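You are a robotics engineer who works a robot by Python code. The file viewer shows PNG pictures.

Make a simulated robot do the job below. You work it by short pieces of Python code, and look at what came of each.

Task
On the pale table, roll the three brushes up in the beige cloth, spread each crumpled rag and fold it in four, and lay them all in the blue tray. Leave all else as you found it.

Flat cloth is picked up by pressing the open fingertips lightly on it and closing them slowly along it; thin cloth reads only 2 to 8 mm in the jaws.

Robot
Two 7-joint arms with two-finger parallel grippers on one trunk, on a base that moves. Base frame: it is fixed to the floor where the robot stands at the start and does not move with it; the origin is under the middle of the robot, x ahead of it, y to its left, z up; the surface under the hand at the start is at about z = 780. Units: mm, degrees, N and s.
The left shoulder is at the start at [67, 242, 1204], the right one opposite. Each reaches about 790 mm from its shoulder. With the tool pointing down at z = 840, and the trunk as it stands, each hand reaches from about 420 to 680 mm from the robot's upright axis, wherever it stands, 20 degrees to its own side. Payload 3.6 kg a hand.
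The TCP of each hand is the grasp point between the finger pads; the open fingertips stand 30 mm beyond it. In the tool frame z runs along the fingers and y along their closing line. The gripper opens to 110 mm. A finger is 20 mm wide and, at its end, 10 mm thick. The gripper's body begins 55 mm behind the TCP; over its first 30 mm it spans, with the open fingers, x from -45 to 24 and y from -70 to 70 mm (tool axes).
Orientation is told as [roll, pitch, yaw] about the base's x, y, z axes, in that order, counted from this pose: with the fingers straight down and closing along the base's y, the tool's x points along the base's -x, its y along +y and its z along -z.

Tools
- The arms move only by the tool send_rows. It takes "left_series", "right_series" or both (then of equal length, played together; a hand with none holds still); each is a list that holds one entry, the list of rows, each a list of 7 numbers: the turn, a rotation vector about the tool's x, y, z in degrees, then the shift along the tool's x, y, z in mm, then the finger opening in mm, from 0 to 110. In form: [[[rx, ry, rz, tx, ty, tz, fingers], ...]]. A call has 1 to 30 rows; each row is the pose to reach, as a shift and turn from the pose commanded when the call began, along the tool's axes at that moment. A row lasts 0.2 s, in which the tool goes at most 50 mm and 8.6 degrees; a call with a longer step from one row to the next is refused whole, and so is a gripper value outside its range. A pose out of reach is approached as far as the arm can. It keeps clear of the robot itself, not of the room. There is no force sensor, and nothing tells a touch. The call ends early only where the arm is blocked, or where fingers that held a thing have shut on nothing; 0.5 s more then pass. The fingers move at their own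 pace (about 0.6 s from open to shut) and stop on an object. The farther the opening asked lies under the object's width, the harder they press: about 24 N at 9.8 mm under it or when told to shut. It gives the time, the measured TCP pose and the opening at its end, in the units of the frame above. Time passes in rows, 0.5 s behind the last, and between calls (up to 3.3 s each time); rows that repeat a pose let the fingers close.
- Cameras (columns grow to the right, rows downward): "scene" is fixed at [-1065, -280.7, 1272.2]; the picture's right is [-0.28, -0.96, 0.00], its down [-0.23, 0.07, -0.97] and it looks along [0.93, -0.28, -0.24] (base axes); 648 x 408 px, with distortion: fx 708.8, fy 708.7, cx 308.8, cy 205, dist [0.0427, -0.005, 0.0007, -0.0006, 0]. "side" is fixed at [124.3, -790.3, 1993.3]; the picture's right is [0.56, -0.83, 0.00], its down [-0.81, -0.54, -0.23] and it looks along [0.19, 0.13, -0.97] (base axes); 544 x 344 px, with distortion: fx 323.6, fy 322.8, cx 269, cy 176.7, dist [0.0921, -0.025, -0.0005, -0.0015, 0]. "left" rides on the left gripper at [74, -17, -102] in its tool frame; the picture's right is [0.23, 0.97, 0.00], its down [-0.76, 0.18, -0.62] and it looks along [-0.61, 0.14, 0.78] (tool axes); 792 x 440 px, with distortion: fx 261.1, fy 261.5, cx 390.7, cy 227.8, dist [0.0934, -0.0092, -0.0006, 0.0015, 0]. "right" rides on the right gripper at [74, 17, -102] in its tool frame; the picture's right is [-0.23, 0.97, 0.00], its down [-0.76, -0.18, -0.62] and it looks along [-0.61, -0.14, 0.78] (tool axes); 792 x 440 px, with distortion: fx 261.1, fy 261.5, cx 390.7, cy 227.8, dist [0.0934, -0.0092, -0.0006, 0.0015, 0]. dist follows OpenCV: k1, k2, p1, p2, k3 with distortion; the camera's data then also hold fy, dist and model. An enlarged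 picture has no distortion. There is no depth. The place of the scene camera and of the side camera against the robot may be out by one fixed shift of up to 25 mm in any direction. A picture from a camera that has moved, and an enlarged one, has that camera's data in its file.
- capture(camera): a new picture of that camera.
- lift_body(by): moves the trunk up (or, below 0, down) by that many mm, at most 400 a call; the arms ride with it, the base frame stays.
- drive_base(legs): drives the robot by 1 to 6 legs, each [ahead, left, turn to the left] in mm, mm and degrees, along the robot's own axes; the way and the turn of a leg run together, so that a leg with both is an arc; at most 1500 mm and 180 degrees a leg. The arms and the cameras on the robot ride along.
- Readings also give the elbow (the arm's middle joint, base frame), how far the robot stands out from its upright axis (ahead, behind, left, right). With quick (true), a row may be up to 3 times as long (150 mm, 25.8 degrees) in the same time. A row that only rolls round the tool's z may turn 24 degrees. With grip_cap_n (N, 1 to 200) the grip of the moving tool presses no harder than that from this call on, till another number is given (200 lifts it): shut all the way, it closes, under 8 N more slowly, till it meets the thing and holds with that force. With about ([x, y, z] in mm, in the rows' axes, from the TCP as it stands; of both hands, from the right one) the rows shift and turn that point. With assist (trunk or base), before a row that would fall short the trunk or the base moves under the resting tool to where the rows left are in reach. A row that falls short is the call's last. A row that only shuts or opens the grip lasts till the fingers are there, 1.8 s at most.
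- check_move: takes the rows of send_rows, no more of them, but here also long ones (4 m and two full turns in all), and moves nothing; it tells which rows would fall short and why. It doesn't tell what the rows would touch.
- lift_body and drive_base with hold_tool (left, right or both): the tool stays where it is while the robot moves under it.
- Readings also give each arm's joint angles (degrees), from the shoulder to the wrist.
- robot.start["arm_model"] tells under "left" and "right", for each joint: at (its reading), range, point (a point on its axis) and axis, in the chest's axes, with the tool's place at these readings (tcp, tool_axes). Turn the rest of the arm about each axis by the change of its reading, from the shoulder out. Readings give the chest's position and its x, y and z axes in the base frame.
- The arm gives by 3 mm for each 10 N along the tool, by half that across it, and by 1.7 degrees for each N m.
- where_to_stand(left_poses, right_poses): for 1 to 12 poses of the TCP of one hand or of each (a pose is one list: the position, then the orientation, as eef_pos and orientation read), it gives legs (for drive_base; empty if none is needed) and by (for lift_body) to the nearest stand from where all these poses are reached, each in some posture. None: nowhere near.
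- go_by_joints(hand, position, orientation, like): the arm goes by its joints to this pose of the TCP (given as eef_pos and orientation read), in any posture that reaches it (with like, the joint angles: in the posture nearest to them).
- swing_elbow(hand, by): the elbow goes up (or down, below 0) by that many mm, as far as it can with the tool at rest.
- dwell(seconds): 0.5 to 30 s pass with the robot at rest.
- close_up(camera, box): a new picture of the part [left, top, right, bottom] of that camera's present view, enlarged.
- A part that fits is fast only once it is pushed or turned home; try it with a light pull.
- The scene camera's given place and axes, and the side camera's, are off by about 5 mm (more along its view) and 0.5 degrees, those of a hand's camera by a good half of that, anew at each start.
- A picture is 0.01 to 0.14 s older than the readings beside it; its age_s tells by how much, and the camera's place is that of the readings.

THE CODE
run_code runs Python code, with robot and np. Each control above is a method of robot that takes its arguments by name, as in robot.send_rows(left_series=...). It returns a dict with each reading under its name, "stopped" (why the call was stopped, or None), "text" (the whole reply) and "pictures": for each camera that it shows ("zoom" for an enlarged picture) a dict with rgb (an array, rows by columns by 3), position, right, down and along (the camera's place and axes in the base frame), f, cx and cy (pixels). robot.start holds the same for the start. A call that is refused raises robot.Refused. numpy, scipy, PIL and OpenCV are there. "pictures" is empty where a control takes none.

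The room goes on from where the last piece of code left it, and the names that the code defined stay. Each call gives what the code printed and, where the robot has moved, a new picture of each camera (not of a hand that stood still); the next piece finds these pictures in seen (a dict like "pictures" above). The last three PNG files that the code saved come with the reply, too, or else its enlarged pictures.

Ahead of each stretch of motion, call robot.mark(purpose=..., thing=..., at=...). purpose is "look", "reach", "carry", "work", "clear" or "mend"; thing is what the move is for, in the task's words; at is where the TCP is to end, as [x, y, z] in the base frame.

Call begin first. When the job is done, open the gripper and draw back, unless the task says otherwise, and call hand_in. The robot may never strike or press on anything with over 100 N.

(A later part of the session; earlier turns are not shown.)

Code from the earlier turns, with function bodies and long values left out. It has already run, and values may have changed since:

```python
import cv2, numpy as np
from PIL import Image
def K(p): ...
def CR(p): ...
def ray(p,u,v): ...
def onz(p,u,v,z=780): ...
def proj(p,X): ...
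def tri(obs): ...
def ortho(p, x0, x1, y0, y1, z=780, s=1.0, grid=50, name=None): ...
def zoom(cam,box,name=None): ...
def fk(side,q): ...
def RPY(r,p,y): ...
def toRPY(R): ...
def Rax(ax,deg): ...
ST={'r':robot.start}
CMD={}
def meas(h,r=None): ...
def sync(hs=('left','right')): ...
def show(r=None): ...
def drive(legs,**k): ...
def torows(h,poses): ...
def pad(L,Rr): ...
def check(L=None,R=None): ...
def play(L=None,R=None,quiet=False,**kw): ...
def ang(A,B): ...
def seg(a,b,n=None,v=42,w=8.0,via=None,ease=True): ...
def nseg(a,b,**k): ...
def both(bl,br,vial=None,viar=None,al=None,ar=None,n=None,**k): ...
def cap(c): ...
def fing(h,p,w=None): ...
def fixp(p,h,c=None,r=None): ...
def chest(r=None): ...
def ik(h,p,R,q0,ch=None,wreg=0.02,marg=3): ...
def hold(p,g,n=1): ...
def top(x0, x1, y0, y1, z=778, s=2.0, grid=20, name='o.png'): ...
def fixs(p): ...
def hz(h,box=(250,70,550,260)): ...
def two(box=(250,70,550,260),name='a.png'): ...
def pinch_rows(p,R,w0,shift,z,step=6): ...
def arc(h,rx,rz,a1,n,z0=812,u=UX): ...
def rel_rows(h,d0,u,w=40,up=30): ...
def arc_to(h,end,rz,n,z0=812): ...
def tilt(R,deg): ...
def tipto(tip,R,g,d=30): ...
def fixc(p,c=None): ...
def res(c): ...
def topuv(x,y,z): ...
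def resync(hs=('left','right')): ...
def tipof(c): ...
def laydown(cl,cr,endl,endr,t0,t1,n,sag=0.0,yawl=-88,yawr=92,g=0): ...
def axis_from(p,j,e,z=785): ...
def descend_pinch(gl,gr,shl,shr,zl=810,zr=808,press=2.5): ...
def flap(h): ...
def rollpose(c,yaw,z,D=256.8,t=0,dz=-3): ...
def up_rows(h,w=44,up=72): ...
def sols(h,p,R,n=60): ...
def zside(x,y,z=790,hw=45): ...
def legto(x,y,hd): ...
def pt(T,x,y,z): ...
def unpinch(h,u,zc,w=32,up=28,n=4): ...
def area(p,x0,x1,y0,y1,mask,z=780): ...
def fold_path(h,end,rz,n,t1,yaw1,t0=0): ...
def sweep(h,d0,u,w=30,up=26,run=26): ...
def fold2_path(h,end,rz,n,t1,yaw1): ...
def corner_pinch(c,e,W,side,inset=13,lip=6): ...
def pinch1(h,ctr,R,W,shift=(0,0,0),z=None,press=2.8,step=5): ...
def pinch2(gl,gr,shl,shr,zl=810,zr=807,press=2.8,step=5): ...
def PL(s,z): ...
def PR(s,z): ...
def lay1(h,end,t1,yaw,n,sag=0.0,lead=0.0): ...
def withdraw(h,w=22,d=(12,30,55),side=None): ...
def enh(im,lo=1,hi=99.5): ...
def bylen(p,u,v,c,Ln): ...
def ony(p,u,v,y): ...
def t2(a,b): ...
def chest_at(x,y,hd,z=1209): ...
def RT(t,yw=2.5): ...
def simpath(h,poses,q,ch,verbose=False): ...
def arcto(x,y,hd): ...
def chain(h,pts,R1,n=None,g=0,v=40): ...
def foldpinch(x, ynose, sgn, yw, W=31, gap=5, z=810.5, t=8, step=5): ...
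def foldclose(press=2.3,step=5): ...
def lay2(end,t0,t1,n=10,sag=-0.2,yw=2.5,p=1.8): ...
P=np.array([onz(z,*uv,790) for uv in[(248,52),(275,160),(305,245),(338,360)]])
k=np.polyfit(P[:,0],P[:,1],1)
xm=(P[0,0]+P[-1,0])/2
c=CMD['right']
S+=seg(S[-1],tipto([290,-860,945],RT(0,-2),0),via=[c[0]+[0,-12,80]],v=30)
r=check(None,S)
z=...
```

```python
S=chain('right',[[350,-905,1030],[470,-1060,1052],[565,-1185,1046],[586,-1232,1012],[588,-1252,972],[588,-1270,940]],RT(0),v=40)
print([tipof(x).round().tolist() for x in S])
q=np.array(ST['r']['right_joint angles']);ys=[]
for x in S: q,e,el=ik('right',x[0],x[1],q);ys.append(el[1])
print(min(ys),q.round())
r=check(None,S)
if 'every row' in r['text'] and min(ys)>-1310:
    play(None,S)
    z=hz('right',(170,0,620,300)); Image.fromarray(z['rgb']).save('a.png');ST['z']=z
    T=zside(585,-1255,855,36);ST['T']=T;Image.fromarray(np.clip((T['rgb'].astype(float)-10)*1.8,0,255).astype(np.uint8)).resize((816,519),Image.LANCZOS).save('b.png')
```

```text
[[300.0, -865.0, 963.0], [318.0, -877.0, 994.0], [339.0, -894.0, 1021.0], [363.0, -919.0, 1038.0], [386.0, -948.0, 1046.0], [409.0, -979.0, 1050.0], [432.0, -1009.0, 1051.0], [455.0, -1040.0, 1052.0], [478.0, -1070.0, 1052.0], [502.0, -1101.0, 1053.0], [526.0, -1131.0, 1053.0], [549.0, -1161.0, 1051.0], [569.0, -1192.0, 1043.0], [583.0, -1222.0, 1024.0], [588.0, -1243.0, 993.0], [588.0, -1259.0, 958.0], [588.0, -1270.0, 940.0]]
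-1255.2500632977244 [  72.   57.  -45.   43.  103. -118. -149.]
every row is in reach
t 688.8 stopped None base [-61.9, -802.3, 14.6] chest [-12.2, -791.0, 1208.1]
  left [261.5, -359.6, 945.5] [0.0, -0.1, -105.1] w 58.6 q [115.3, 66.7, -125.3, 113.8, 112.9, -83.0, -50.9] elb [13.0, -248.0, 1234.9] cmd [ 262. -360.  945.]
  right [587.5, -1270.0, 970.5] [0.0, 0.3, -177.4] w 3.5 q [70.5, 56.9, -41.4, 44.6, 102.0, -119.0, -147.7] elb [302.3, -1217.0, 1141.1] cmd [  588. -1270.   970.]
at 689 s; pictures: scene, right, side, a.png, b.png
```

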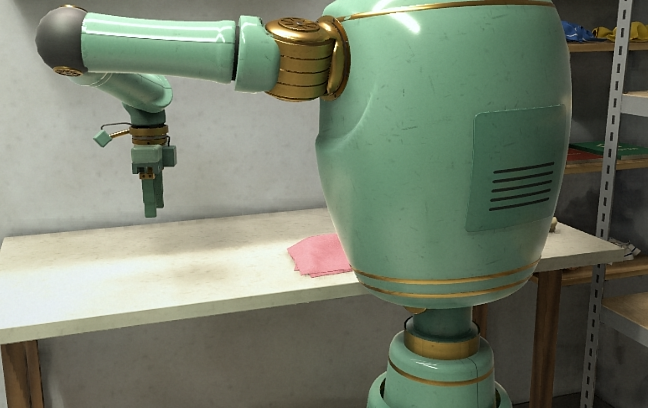

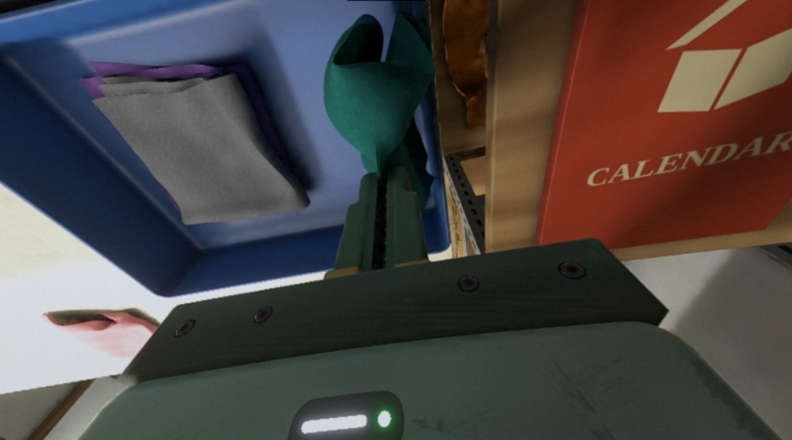

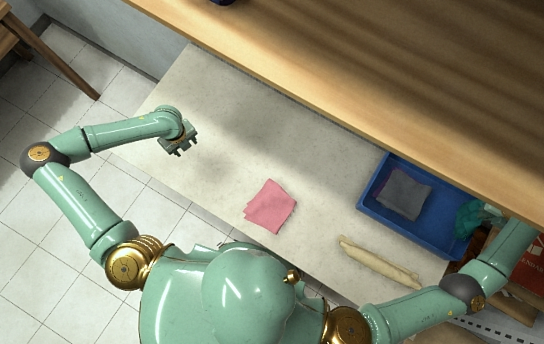

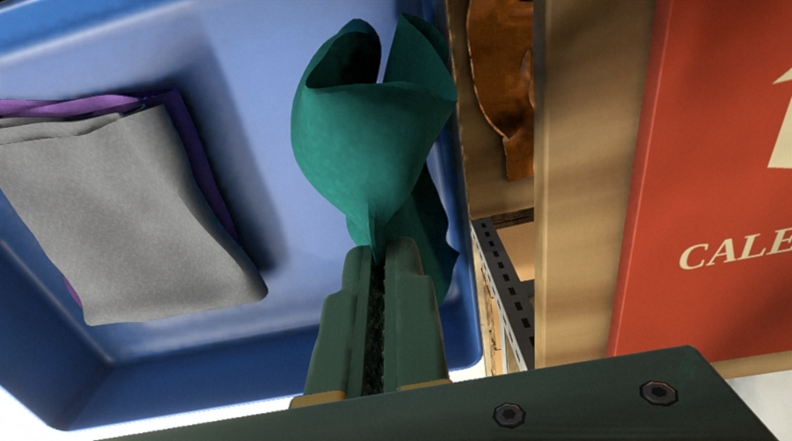

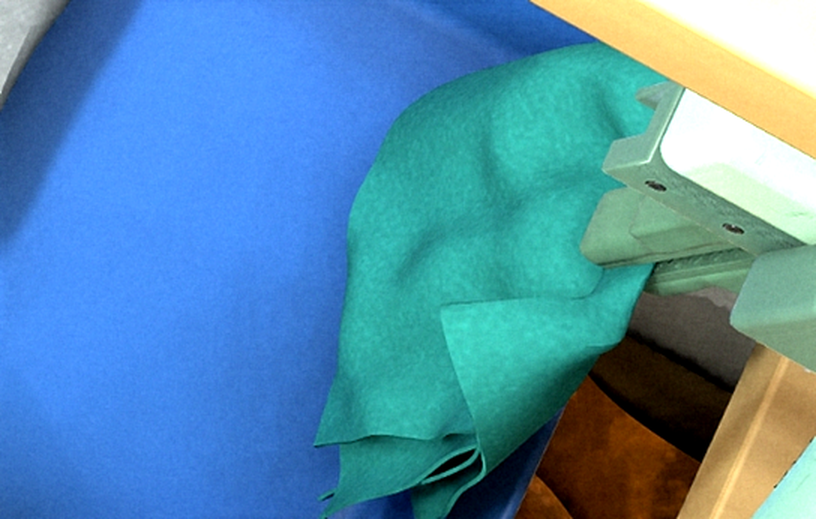

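```python
c0=tipto([588,-1277,926],RT(0),0)
sv=CMD['right'];CMD['right']=c0;F=[c0]+lay2([585,-1152,812],0,-28,n=10,sag=-0.15,p=1.6);CMD['right']=sv
r=check(None,F)
if 'every row' in r['text']:
    robot.mark(purpose='carry',thing='teal rag',at=F[-1][0].round().tolist())
    play(None,F)
    z=hz('right',(170,0,620,300)); Image.fromarray(z['rgb']).save('a.png')
    top(420,700,-1330,-1050,z=795,s=3,grid=50)
```

```text
every row is in reach
t 692.2 stopped None base [-61.9, -802.3, 14.6] chest [-12.1, -790.8, 1208.1]
  left [261.6, -359.6, 945.4] [0.0, -0.1, -105.1] w 58.6 q [115.4, 66.7, -125.3, 113.8, 112.9, -83.0, -50.9] elb [13.0, -248.0, 1234.9] cmd [ 262. -360.  945.]
  right [583.9, -1137.7, 839.3] [28.0, 0.0, -177.5] w 3.5 q [59.5, 41.9, -57.0, 59.7, 75.6, -113.6, -117.2] elb [315.0, -1150.9, 1065.9] cmd [  584.4 -1137.9   838.5]
at 693 s; pictures: scene, right, side, a.png, o.png
```

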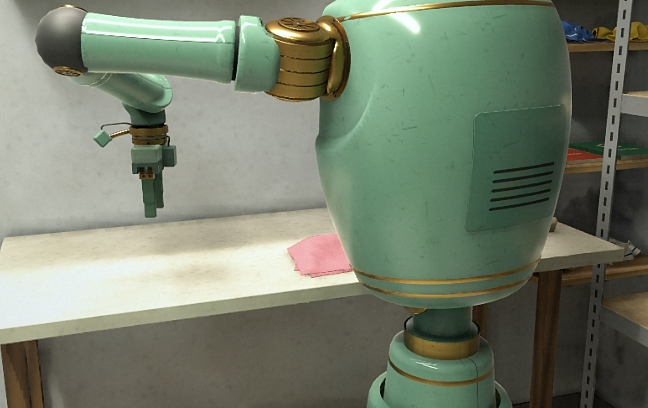

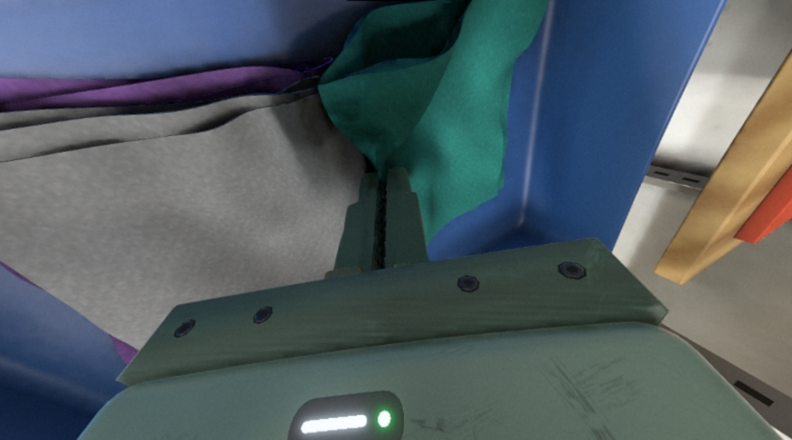

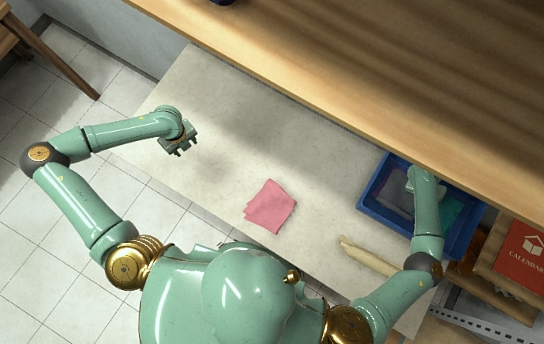

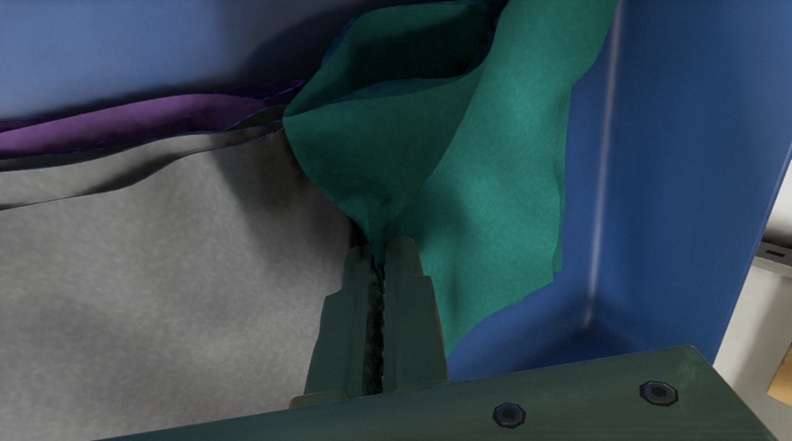

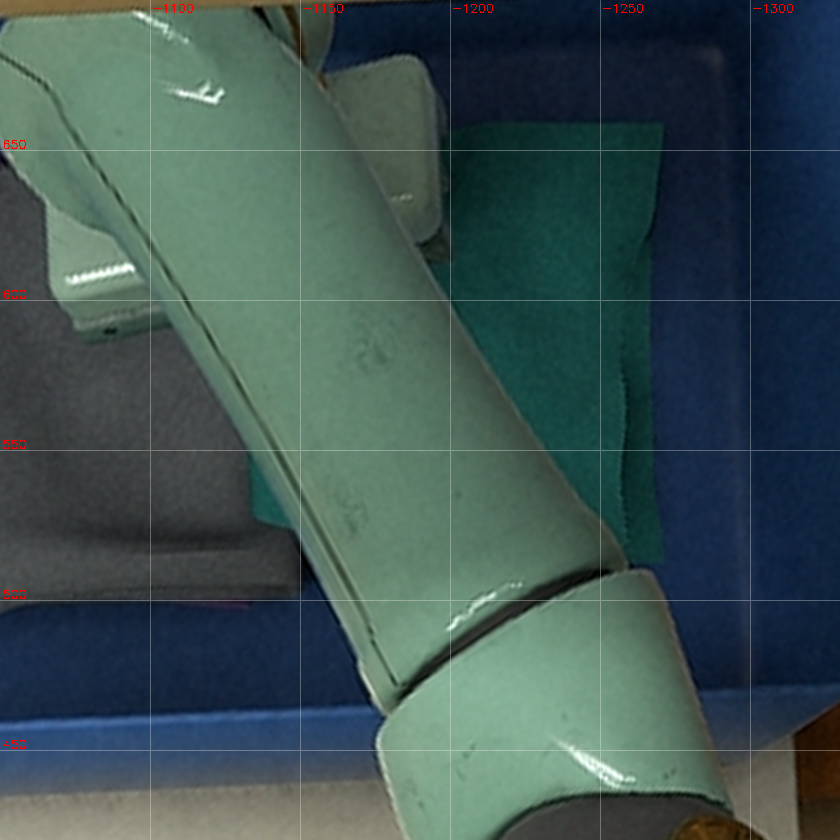

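```python
W=withdraw('right',d=(12,30,52),side=[0,8,0])
sv=CMD['right'];CMD['right']=W[-1]
S=chain('right',[[555,-1090,918],[440,-950,928],[305,-815,885],[261,-764,824]],RT(7,0),g=33,v=45);CMD['right']=sv
print([tipof(x).round().tolist() for x in W+S])
r=check(None,W+S)
if 'every row' in r['text']:
    robot.mark(purpose='clear',thing='teal rag',at=W[-1][0].round().tolist())
    play(None,W,quiet=True)
    zz=hz('right',(170,0,620,300)); Image.fromarray(zz['rgb']).save('b.png')
    robot.mark(purpose='reach',thing='pink rag',at=[261,-766,812])
    play(None,S)
    z=hz('right',(130,0,590,300)); Image.fromarray(z['rgb']).save('a.png');ST['z']=z
    im=ortho(top(420,700,-1330,-940,z=800,s=2.5,grid=50),420,700,-1330,-940,z=800,s=2.5,grid=50)
    Image.fromarray(np.clip(im*1.6,0,255).astype(np.uint8)).save('o.png')
```

```text
[[585.0, -1152.0, 812.0], [585.0, -1148.0, 815.0], [585.0, -1138.0, 823.0], [584.0, -1130.0, 838.0], [584.0, -1120.0, 858.0], [577.0, -1114.0, 879.0], [560.0, -1096.0, 912.0], [536.0, -1067.0, 929.0], [511.0, -1034.0, 933.0], [484.0, -1002.0, 933.0], [458.0, -970.0, 931.0], [430.0, -939.0, 926.0], [401.0, -909.0, 921.0], [372.0, -880.0, 914.0], [343.0, -852.0, 905.0], [314.0, -824.0, 891.0], [289.0, -799.0, 870.0], [270.0, -776.0, 842.0], [261.0, -764.0, 824.0]]
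every row is in reach
t 703.0 stopped None base [-61.9, -802.3, 14.6] chest [-12.3, -790.8, 1208.1]
  left [261.4, -359.6, 945.5] [0.0, -0.1, -105.1] w 58.6 q [115.3, 66.7, -125.3, 113.8, 112.9, -83.0, -50.9] elb [13.0, -248.0, 1234.9] cmd [ 262. -360.  945.]
  right [260.5, -767.4, 853.7] [-6.7, 0.0, 179.9] w 31.3 q [48.7, 25.2, -74.7, 122.3, 88.5, -121.1, -38.5] elb [287.9, -1072.9, 989.9] cmd [ 261.  -767.7  853.8]
at 703 s; pictures: scene, right, side, b.png, a.png, o.png
```

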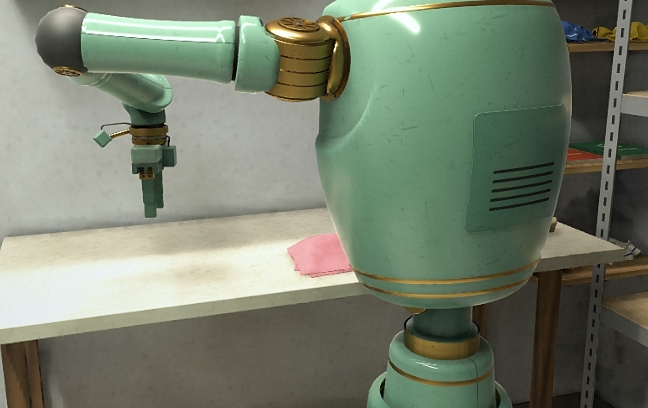

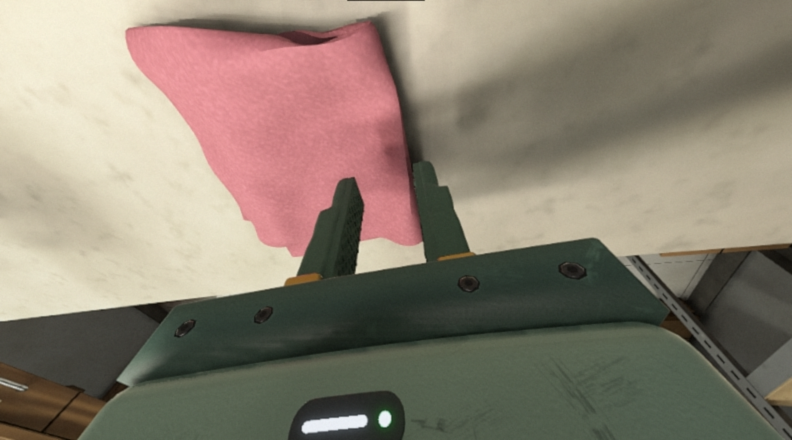

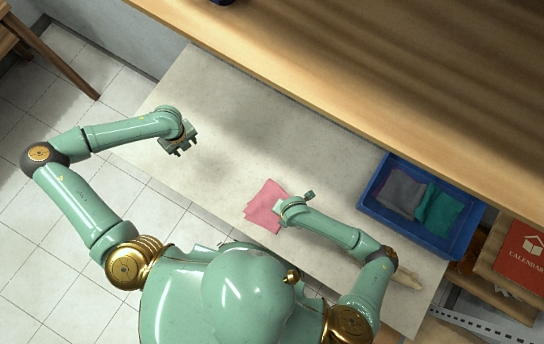

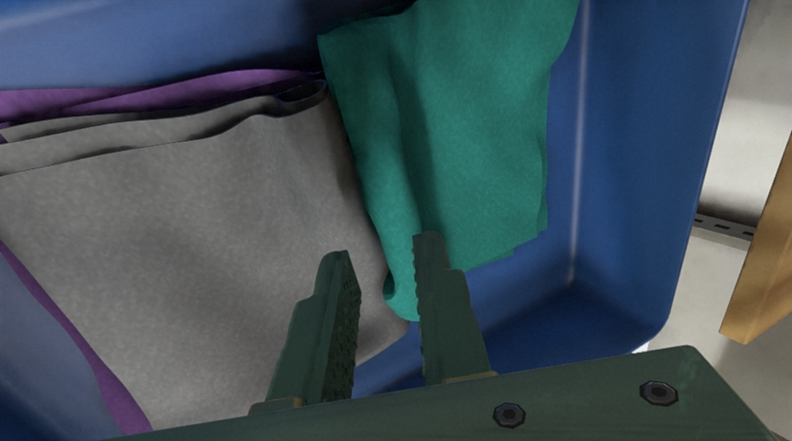

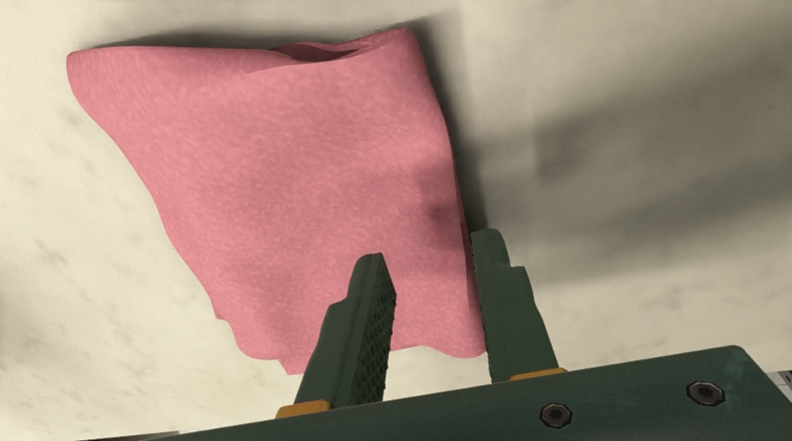

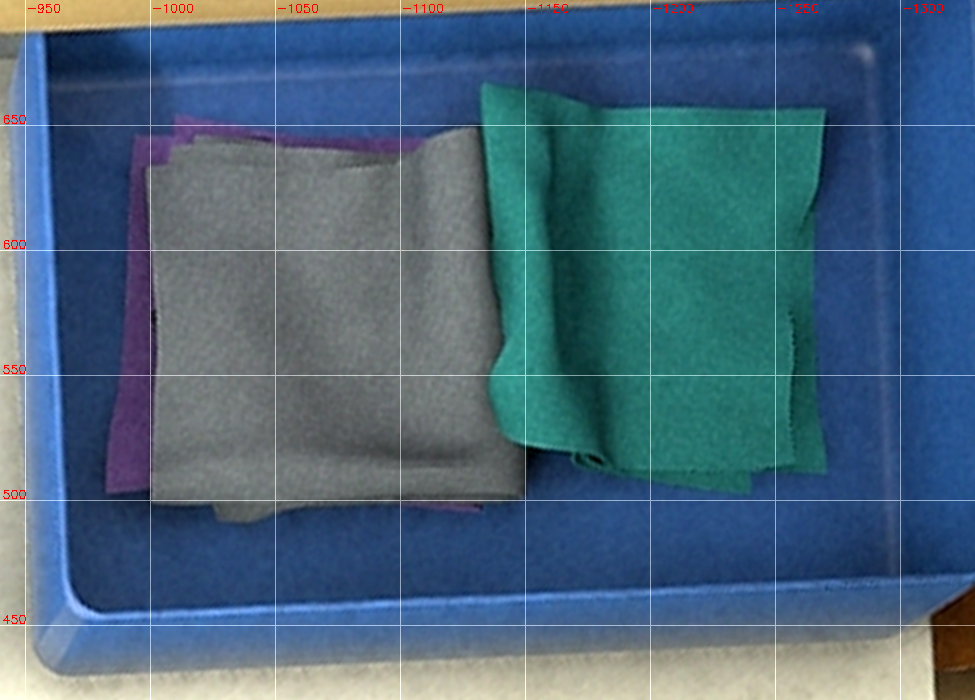

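```python
z=ST['z']
P=np.array([onz(z,*uv,790) for uv in[(412,32),(447,130),(467,230),(486,350)]]);print(P.round())
k=np.polyfit(P[:,0],P[:,1],1);xm=(P[0,0]+P[-1,0])/2;ym=np.interp(xm,P[::-1,0],P[::-1,1]);an=np.degrees(np.arctan(k[0]));print(xm,ym,an)
robot.mark(purpose='reach',thing='pink rag',at=[float(xm),float(ym+9),812])
g,u,zc=foldpinch(xm,ym,1,float(np.clip(an,-4,4)),W=34.5,gap=5,z=810,t=6)
z=hz('right',(250,40,550,250)); Image.fromarray(z['rgb']).save('b.png')
foldclose(press=2.6)
z=hz('right',(130,0,590,300)); Image.fromarray(z['rgb']).save('a.png')
```

```text
[[ 329. -769.  790.]
 [ 297. -774.  790.]
 [ 257. -774.  790.]
 [ 186. -772.  790.]]
257.20058442787683 -774.3118369031545 0.5003452241921266
touch 813.4 cmd 810
t 706.0 stopped None base [-61.9, -802.3, 14.6] chest [-12.7, -791.2, 1207.9]
  left [261.0, -359.6, 945.5] [0.0, -0.1, -105.1] w 58.6 q [115.4, 66.7, -125.3, 113.8, 113.0, -83.1, -50.9] elb [12.7, -248.0, 1234.1] cmd [ 262. -360.  945.]
  right [256.4, -750.8, 813.4] [-6.1, 0.1, -179.2] w 7.0 q [44.0, 21.5, -75.4, 115.0, 80.0, -116.8, -45.3] elb [268.9, -1057.8, 969.0] cmd [ 257.  -750.9  810.8]
at 706 s; pictures: scene, right, side, b.png, a.png
```

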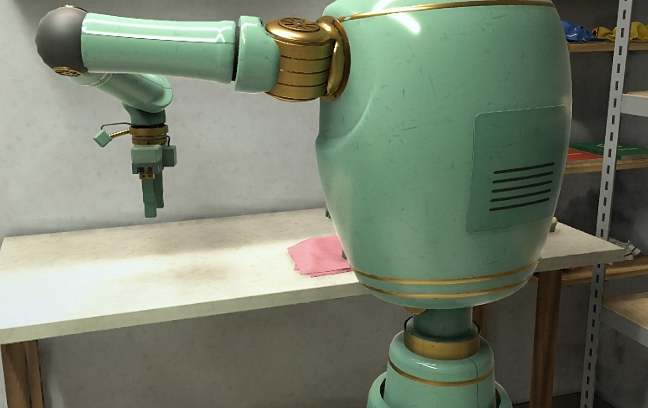

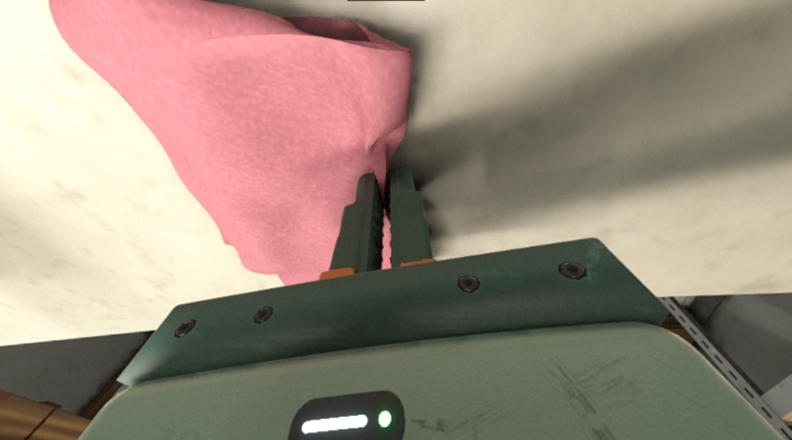

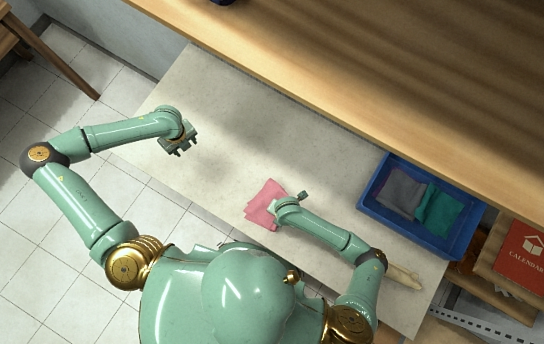

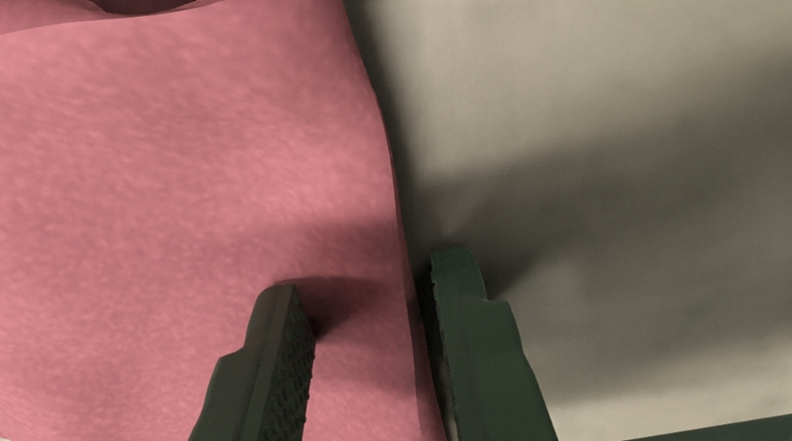

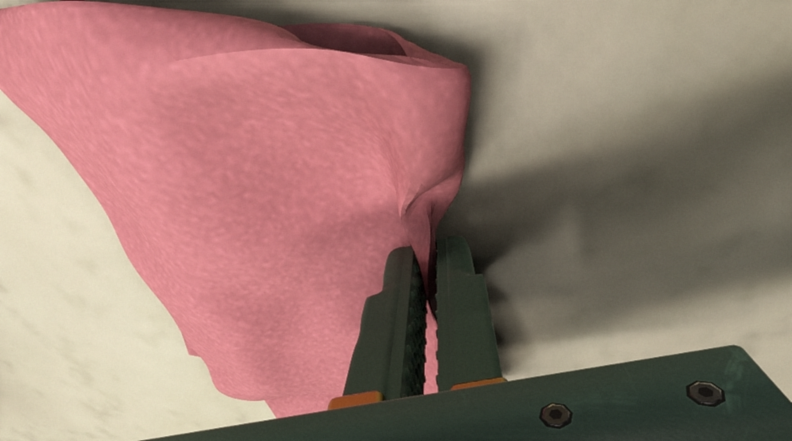

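```python
robot.mark(purpose='carry',thing='pink rag',at=[578,-1130,865])
c=CMD['right']
S=[[c[0]+[0,1,8],c[1],0]]
sv=CMD['right'];CMD['right']=S[-1]
S+=chain('right',[[262,-738,860],[300,-745,960],[420,-860,1045],[545,-985,1052],[574,-1020,1035]],RT(0),v=38);CMD['right']=sv
print([tipof(x).round().tolist() for x in S])
r=check(None,S)
if 'every row' in r['text']:
    play(None,S)
    z=hz('right',(170,0,620,300)); Image.fromarray(z['rgb']).save('a.png')
    T=zside(575,-1020,930,45);ST['T']=T;Image.fromarray(T['rgb']).resize((816,519),Image.LANCZOS).save('b.png')
```

```text
[[257.0, -747.0, 789.0], [257.0, -744.0, 809.0], [260.0, -740.0, 846.0], [267.0, -736.0, 882.0], [278.0, -735.0, 918.0], [294.0, -741.0, 950.0], [314.0, -755.0, 978.0], [336.0, -775.0, 1000.0], [360.0, -798.0, 1017.0], [384.0, -823.0, 1031.0], [409.0, -849.0, 1041.0], [434.0, -874.0, 1049.0], [460.0, -900.0, 1054.0], [487.0, -926.0, 1057.0], [513.0, -952.0, 1057.0], [539.0, -979.0, 1054.0], [563.0, -1005.0, 1044.0], [574.0, -1020.0, 1035.0]]
every row is in reach
t 710.1 stopped None base [-61.9, -802.3, 14.6] chest [-12.2, -791.0, 1206.7]
  left [261.4, -359.6, 945.4] [0.0, -0.1, -105.1] w 58.6 q [115.7, 66.8, -125.3, 113.9, 113.1, -83.3, -50.8] elb [12.7, -248.0, 1234.1] cmd [ 262. -360.  945.]
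  right [573.1, -1020.0, 1065.7] [0.1, -0.1, -177.7] w 3.2 q [85.0, 47.9, -58.9, 76.5, 130.1, -140.1, -89.5] elb [341.2, -1169.8, 1170.1] cmd [  574. -1020.  1065.]
at 711 s; pictures: scene, right, side, a.png, b.png
```

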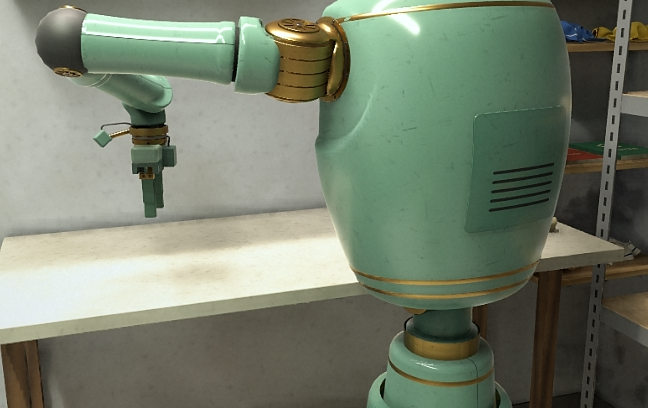

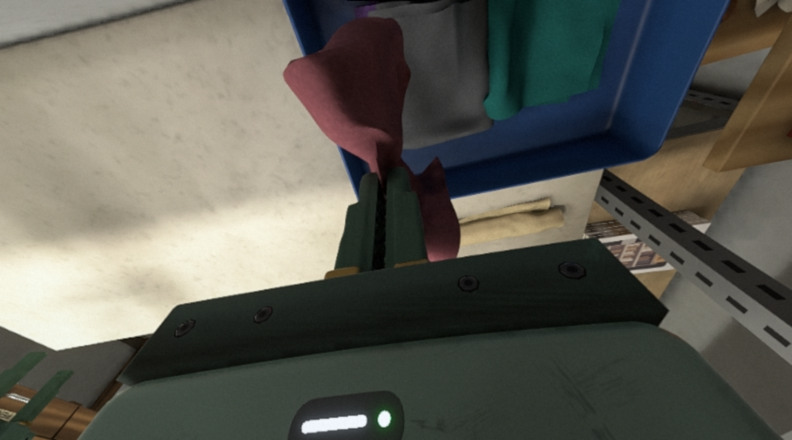

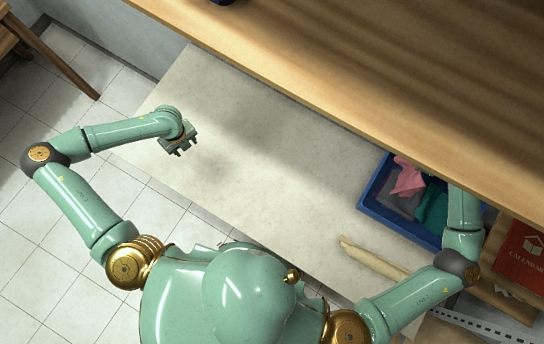

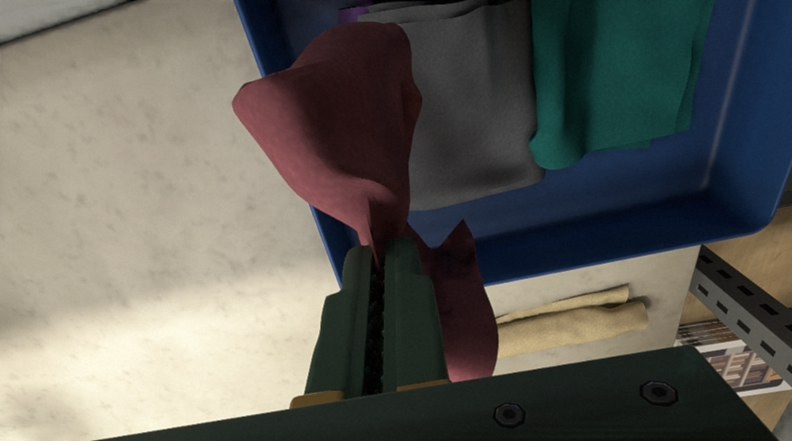

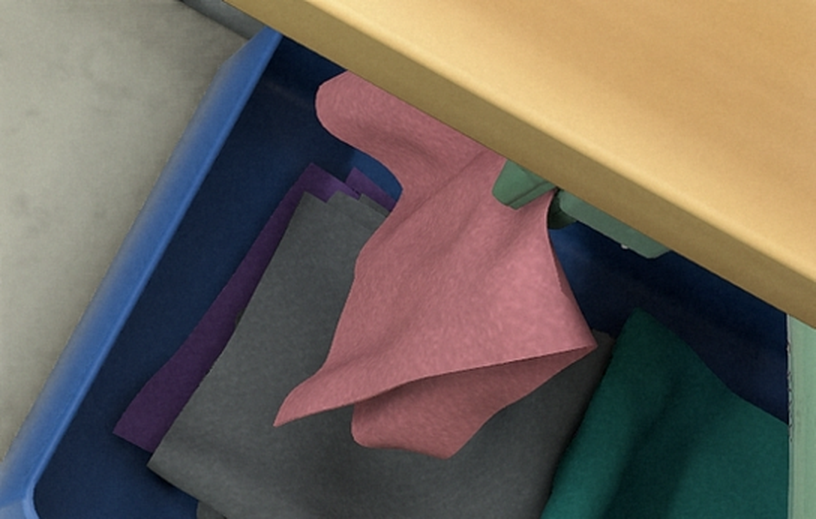

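```python
S=chain('right',[[576,-1024,1000],[576,-1005,972],[576,-994,955]],RT(-28),v=22)
print([tipof(x).round().tolist() for x in S])
r=check(None,S)
if 'every row' in r['text']:
    play(None,S)
    z=hz('right',(170,0,620,300)); Image.fromarray(z['rgb']).save('a.png');ST['z']=z
    T=zside(575,-1000,870,36);ST['T']=T;Image.fromarray(T['rgb']).resize((816,519),Image.LANCZOS).save('b.png')
```

```text
[[575.0, -1023.0, 1023.0], [576.0, -1024.0, 1002.0], [576.0, -1014.0, 983.0], [576.0, -1000.0, 965.0], [576.0, -994.0, 955.0]]
every row is in reach
t 713.2 stopped None base [-61.9, -802.3, 14.6] chest [-12.1, -791.2, 1207.0]
  left [261.6, -359.8, 945.4] [-0.1, -0.1, -105.1] w 58.6 q [115.6, 66.8, -125.3, 113.9, 113.1, -83.2, -50.8] elb [12.7, -248.0, 1234.1] cmd [ 262. -360.  945.]
  right [574.3, -979.9, 982.1] [27.8, 0.0, -177.6] w 3.2 q [85.0, 34.0, -78.4, 71.5, 117.4, -145.3, -77.2] elb [366.8, -1097.1, 1151.1] cmd [ 575.4 -979.9  981.5]
at 714 s; pictures: scene, right, side, a.png, b.png
```

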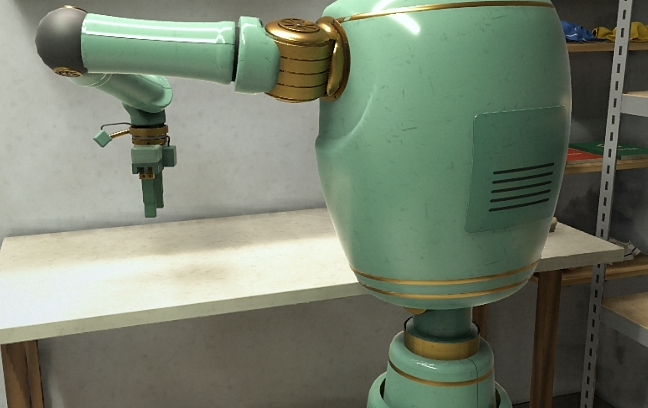

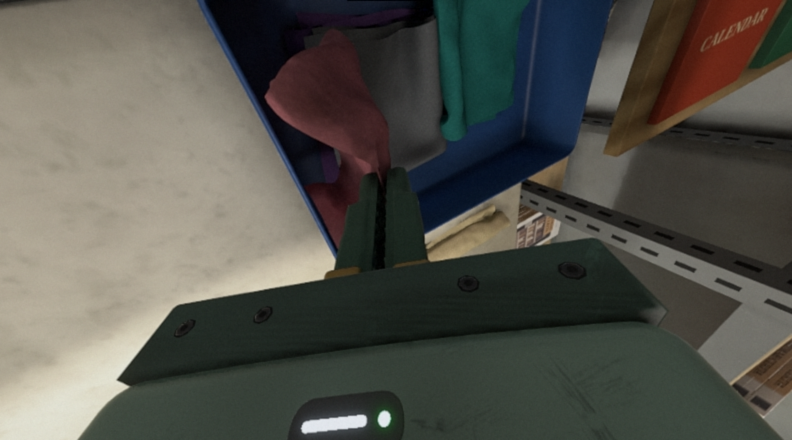

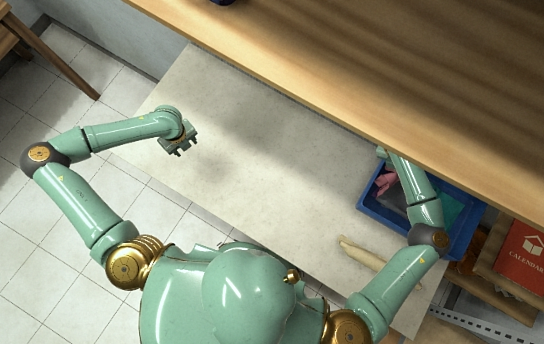

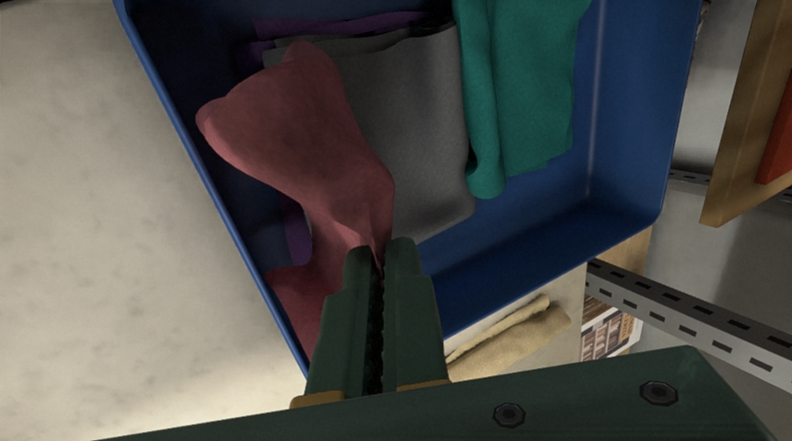

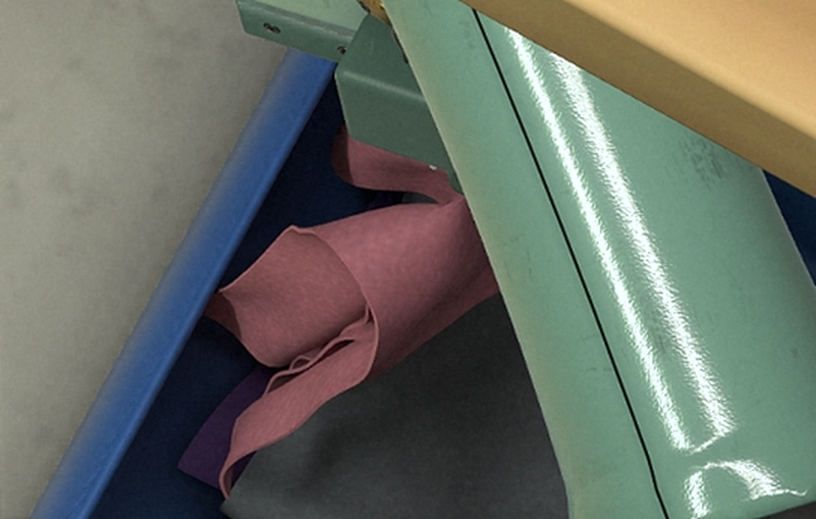

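```python
c0=tipto([576,-997,944],RT(-21),0)
sv=CMD['right'];CMD['right']=c0;F=[c0]+lay2([579,-1126,836],-21,26,n=11,sag=-0.1,p=1.0);CMD['right']=sv
r=check(None,F)
if 'every row' in r['text']:
    robot.mark(purpose='carry',thing='pink rag',at=F[-1][0].round().tolist())
    play(None,F)
    z=hz('right',(170,0,620,300)); Image.fromarray(z['rgb']).save('a.png')
    top(420,700,-1200,-920,z=815,s=3,grid=50)
```

```text
every row is in reach
t 718.2 stopped None base [-61.9, -802.3, 14.6] chest [-12.1, -791.0, 1207.0]
  left [261.5, -359.7, 945.4] [0.0, -0.1, -105.1] w 58.6 q [115.6, 66.8, -125.3, 113.9, 113.1, -83.2, -50.8] elb [12.7, -248.0, 1234.1] cmd [ 262. -360.  945.]
  right [578.7, -1138.9, 863.7] [-25.9, 0.0, -177.5] w 3.2 q [56.7, 50.0, -39.6, 44.5, 119.1, -103.2, -153.2] elb [297.2, -1194.1, 1081.9] cmd [  579.6 -1139.1   863. ]
at 718 s; pictures: scene, right, side, a.png, o.png
```

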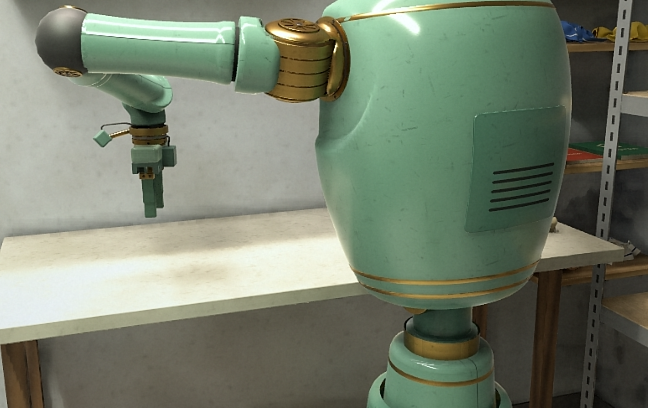

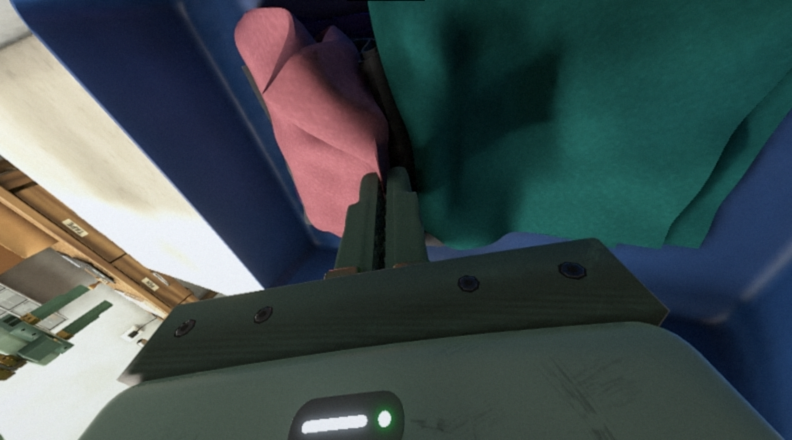

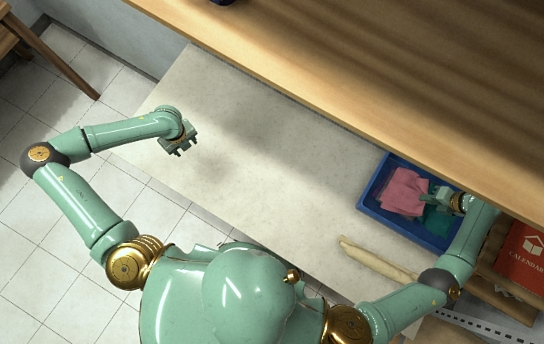

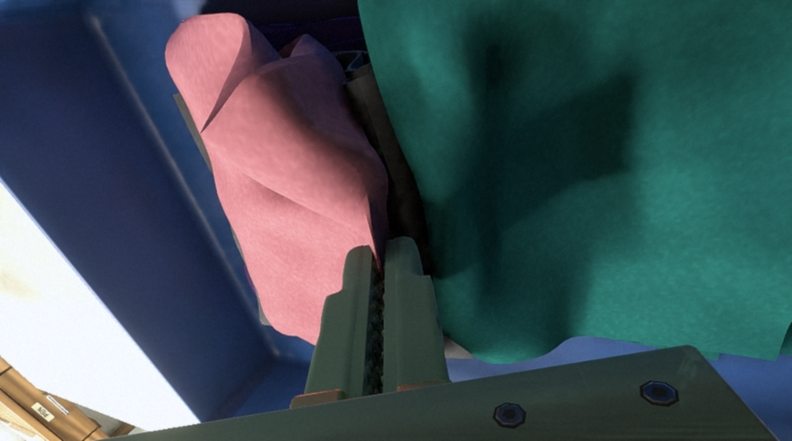

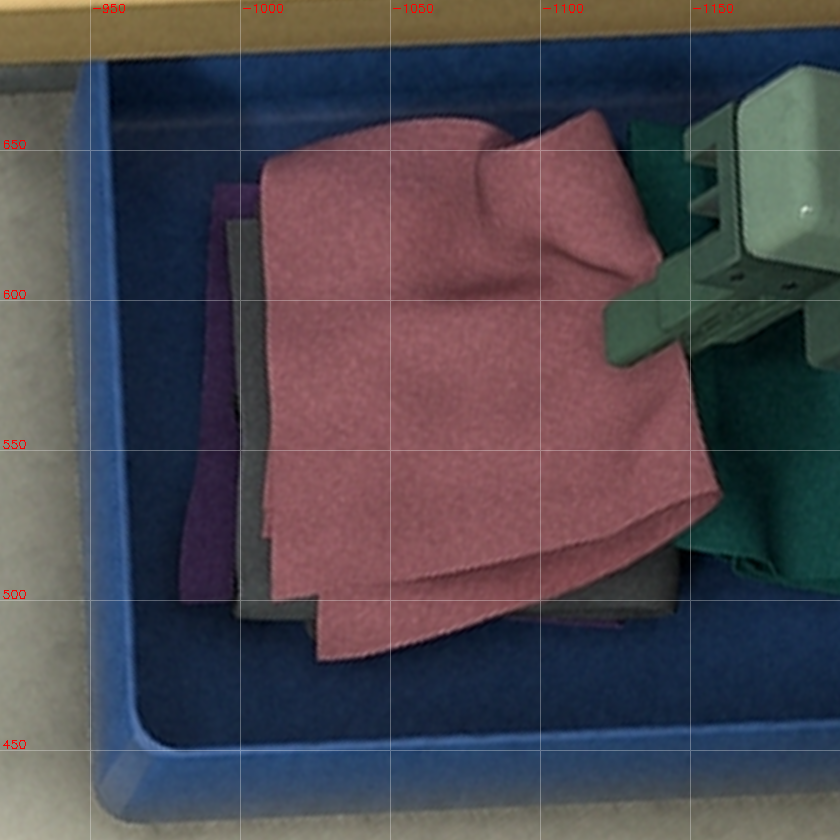

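```python
W=withdraw('right',d=(12,30,50),side=[0,-7,2])
sv=CMD['right'];CMD['right']=W[-1]
S=chain('right',[[584,-1190,880],[586,-1212,862]],RT(6),g=22,v=30);CMD['right']=sv
r=check(None,W+S)
if 'every row' in r['text']:
    robot.mark(purpose='clear',thing='pink rag',at=S[-1][0].round().tolist())
    play(None,W,quiet=True)
    zz=hz('right',(170,0,620,300)); Image.fromarray(zz['rgb']).save('b.png');ST['zz']=zz
    play(None,S)
    z=hz('right',(100,0,600,300)); Image.fromarray(z['rgb']).save('a.png');ST['z']=z
    im=ortho(top(420,700,-1330,-940,z=810,s=2.5,grid=50),420,700,-1330,-940,z=810,s=2.5,grid=50)
    Image.fromarray(np.clip(im*1.5,0,255).astype(np.uint8)).save('o.png')
```

```text
every row is in reach
t 721.1 stopped None base [-61.9, -802.3, 14.6] chest [-12.2, -791.1, 1207.0]
  left [261.5, -359.7, 945.4] [0.0, -0.1, -105.1] w 58.6 q [115.6, 66.8, -125.3, 113.9, 113.1, -83.2, -50.8] elb [12.7, -248.0, 1234.1] cmd [ 262. -360.  945.]
  right [585.4, -1214.9, 893.0] [-5.9, 0.0, -177.4] w 22.1 q [62.1, 54.2, -44.2, 47.3, 104.6, -106.5, -148.8] elb [298.0, -1209.1, 1107.0] cmd [  586.1 -1215.1   891.8]
at 721 s; pictures: scene, right, side, b.png, a.png, o.png
```

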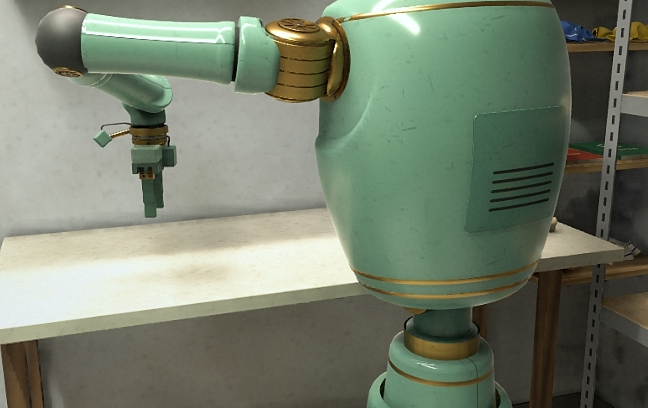

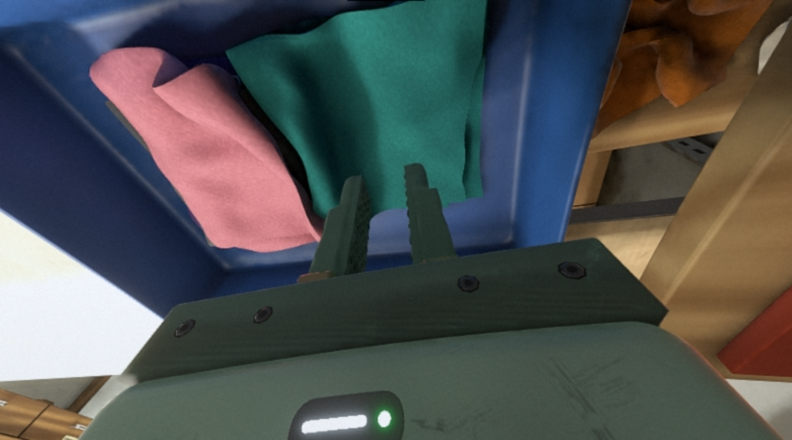

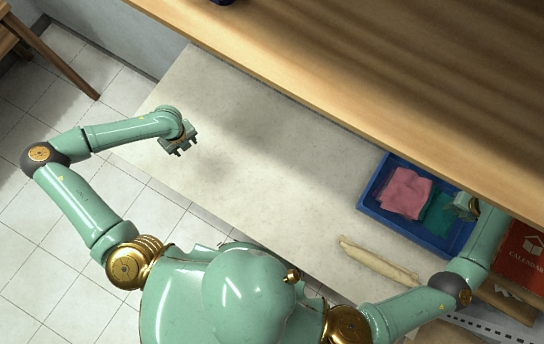

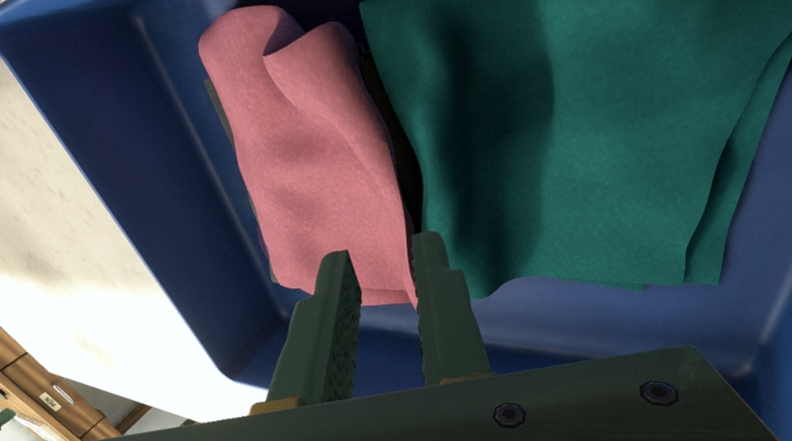

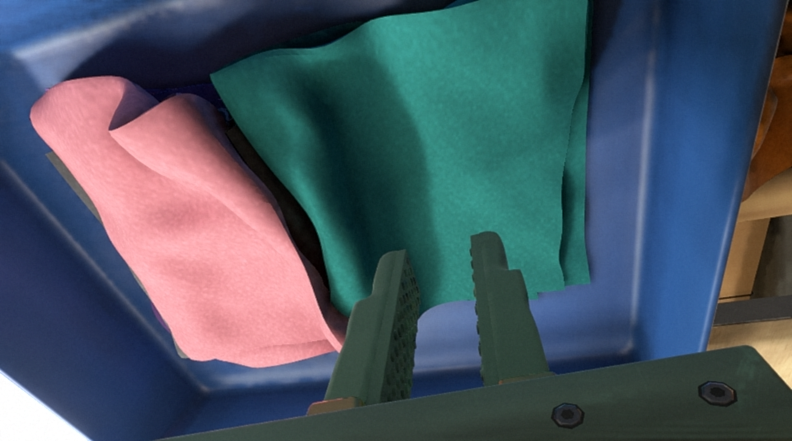

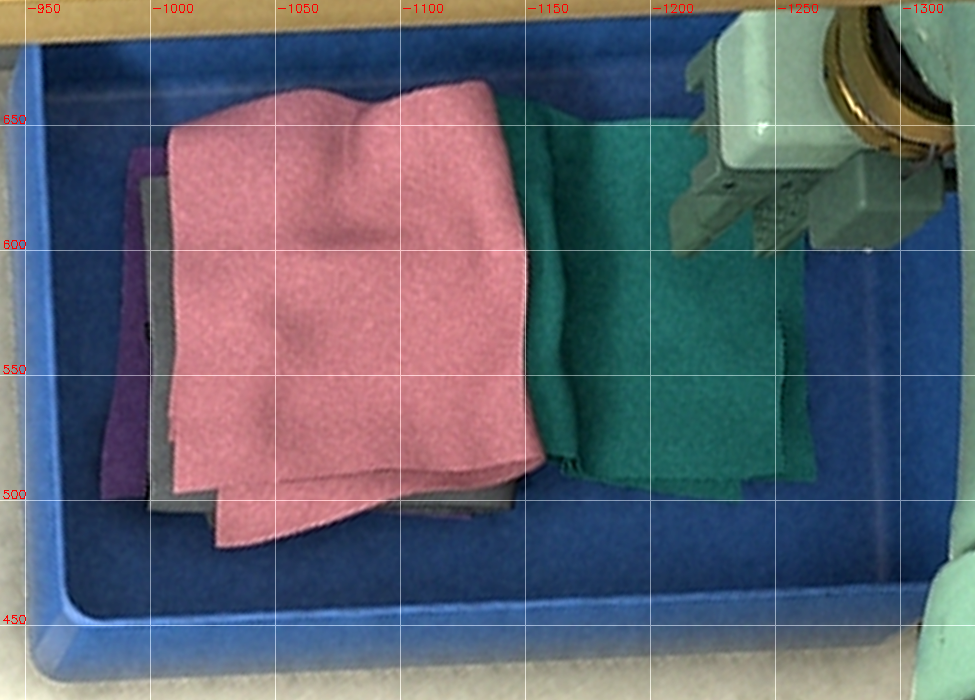

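```python
Rs=RT(-8)
g=tipto([582,-1207,786.5],Rs,0)
S=seg(CMD['right'],[g[0]+[0,0,10],Rs,0],v=25)+[g,g]
r=check(None,S)
if 'every row' in r['text']:
    robot.mark(purpose='work',thing='teal rag',at=(g[0]+[0,-22,0]).round().tolist())
    play(None,S,quiet=True);zc=ST['r']['right_eef_pos'][2];print('touch',zc,g[0][2])
    z=hz('right',(100,0,600,300)); Image.fromarray(z['rgb']).save('a.png')
```

```text
every row is in reach
touch 816.7 816.2080420622472
at 722 s; pictures: scene, right, side, a.png
```

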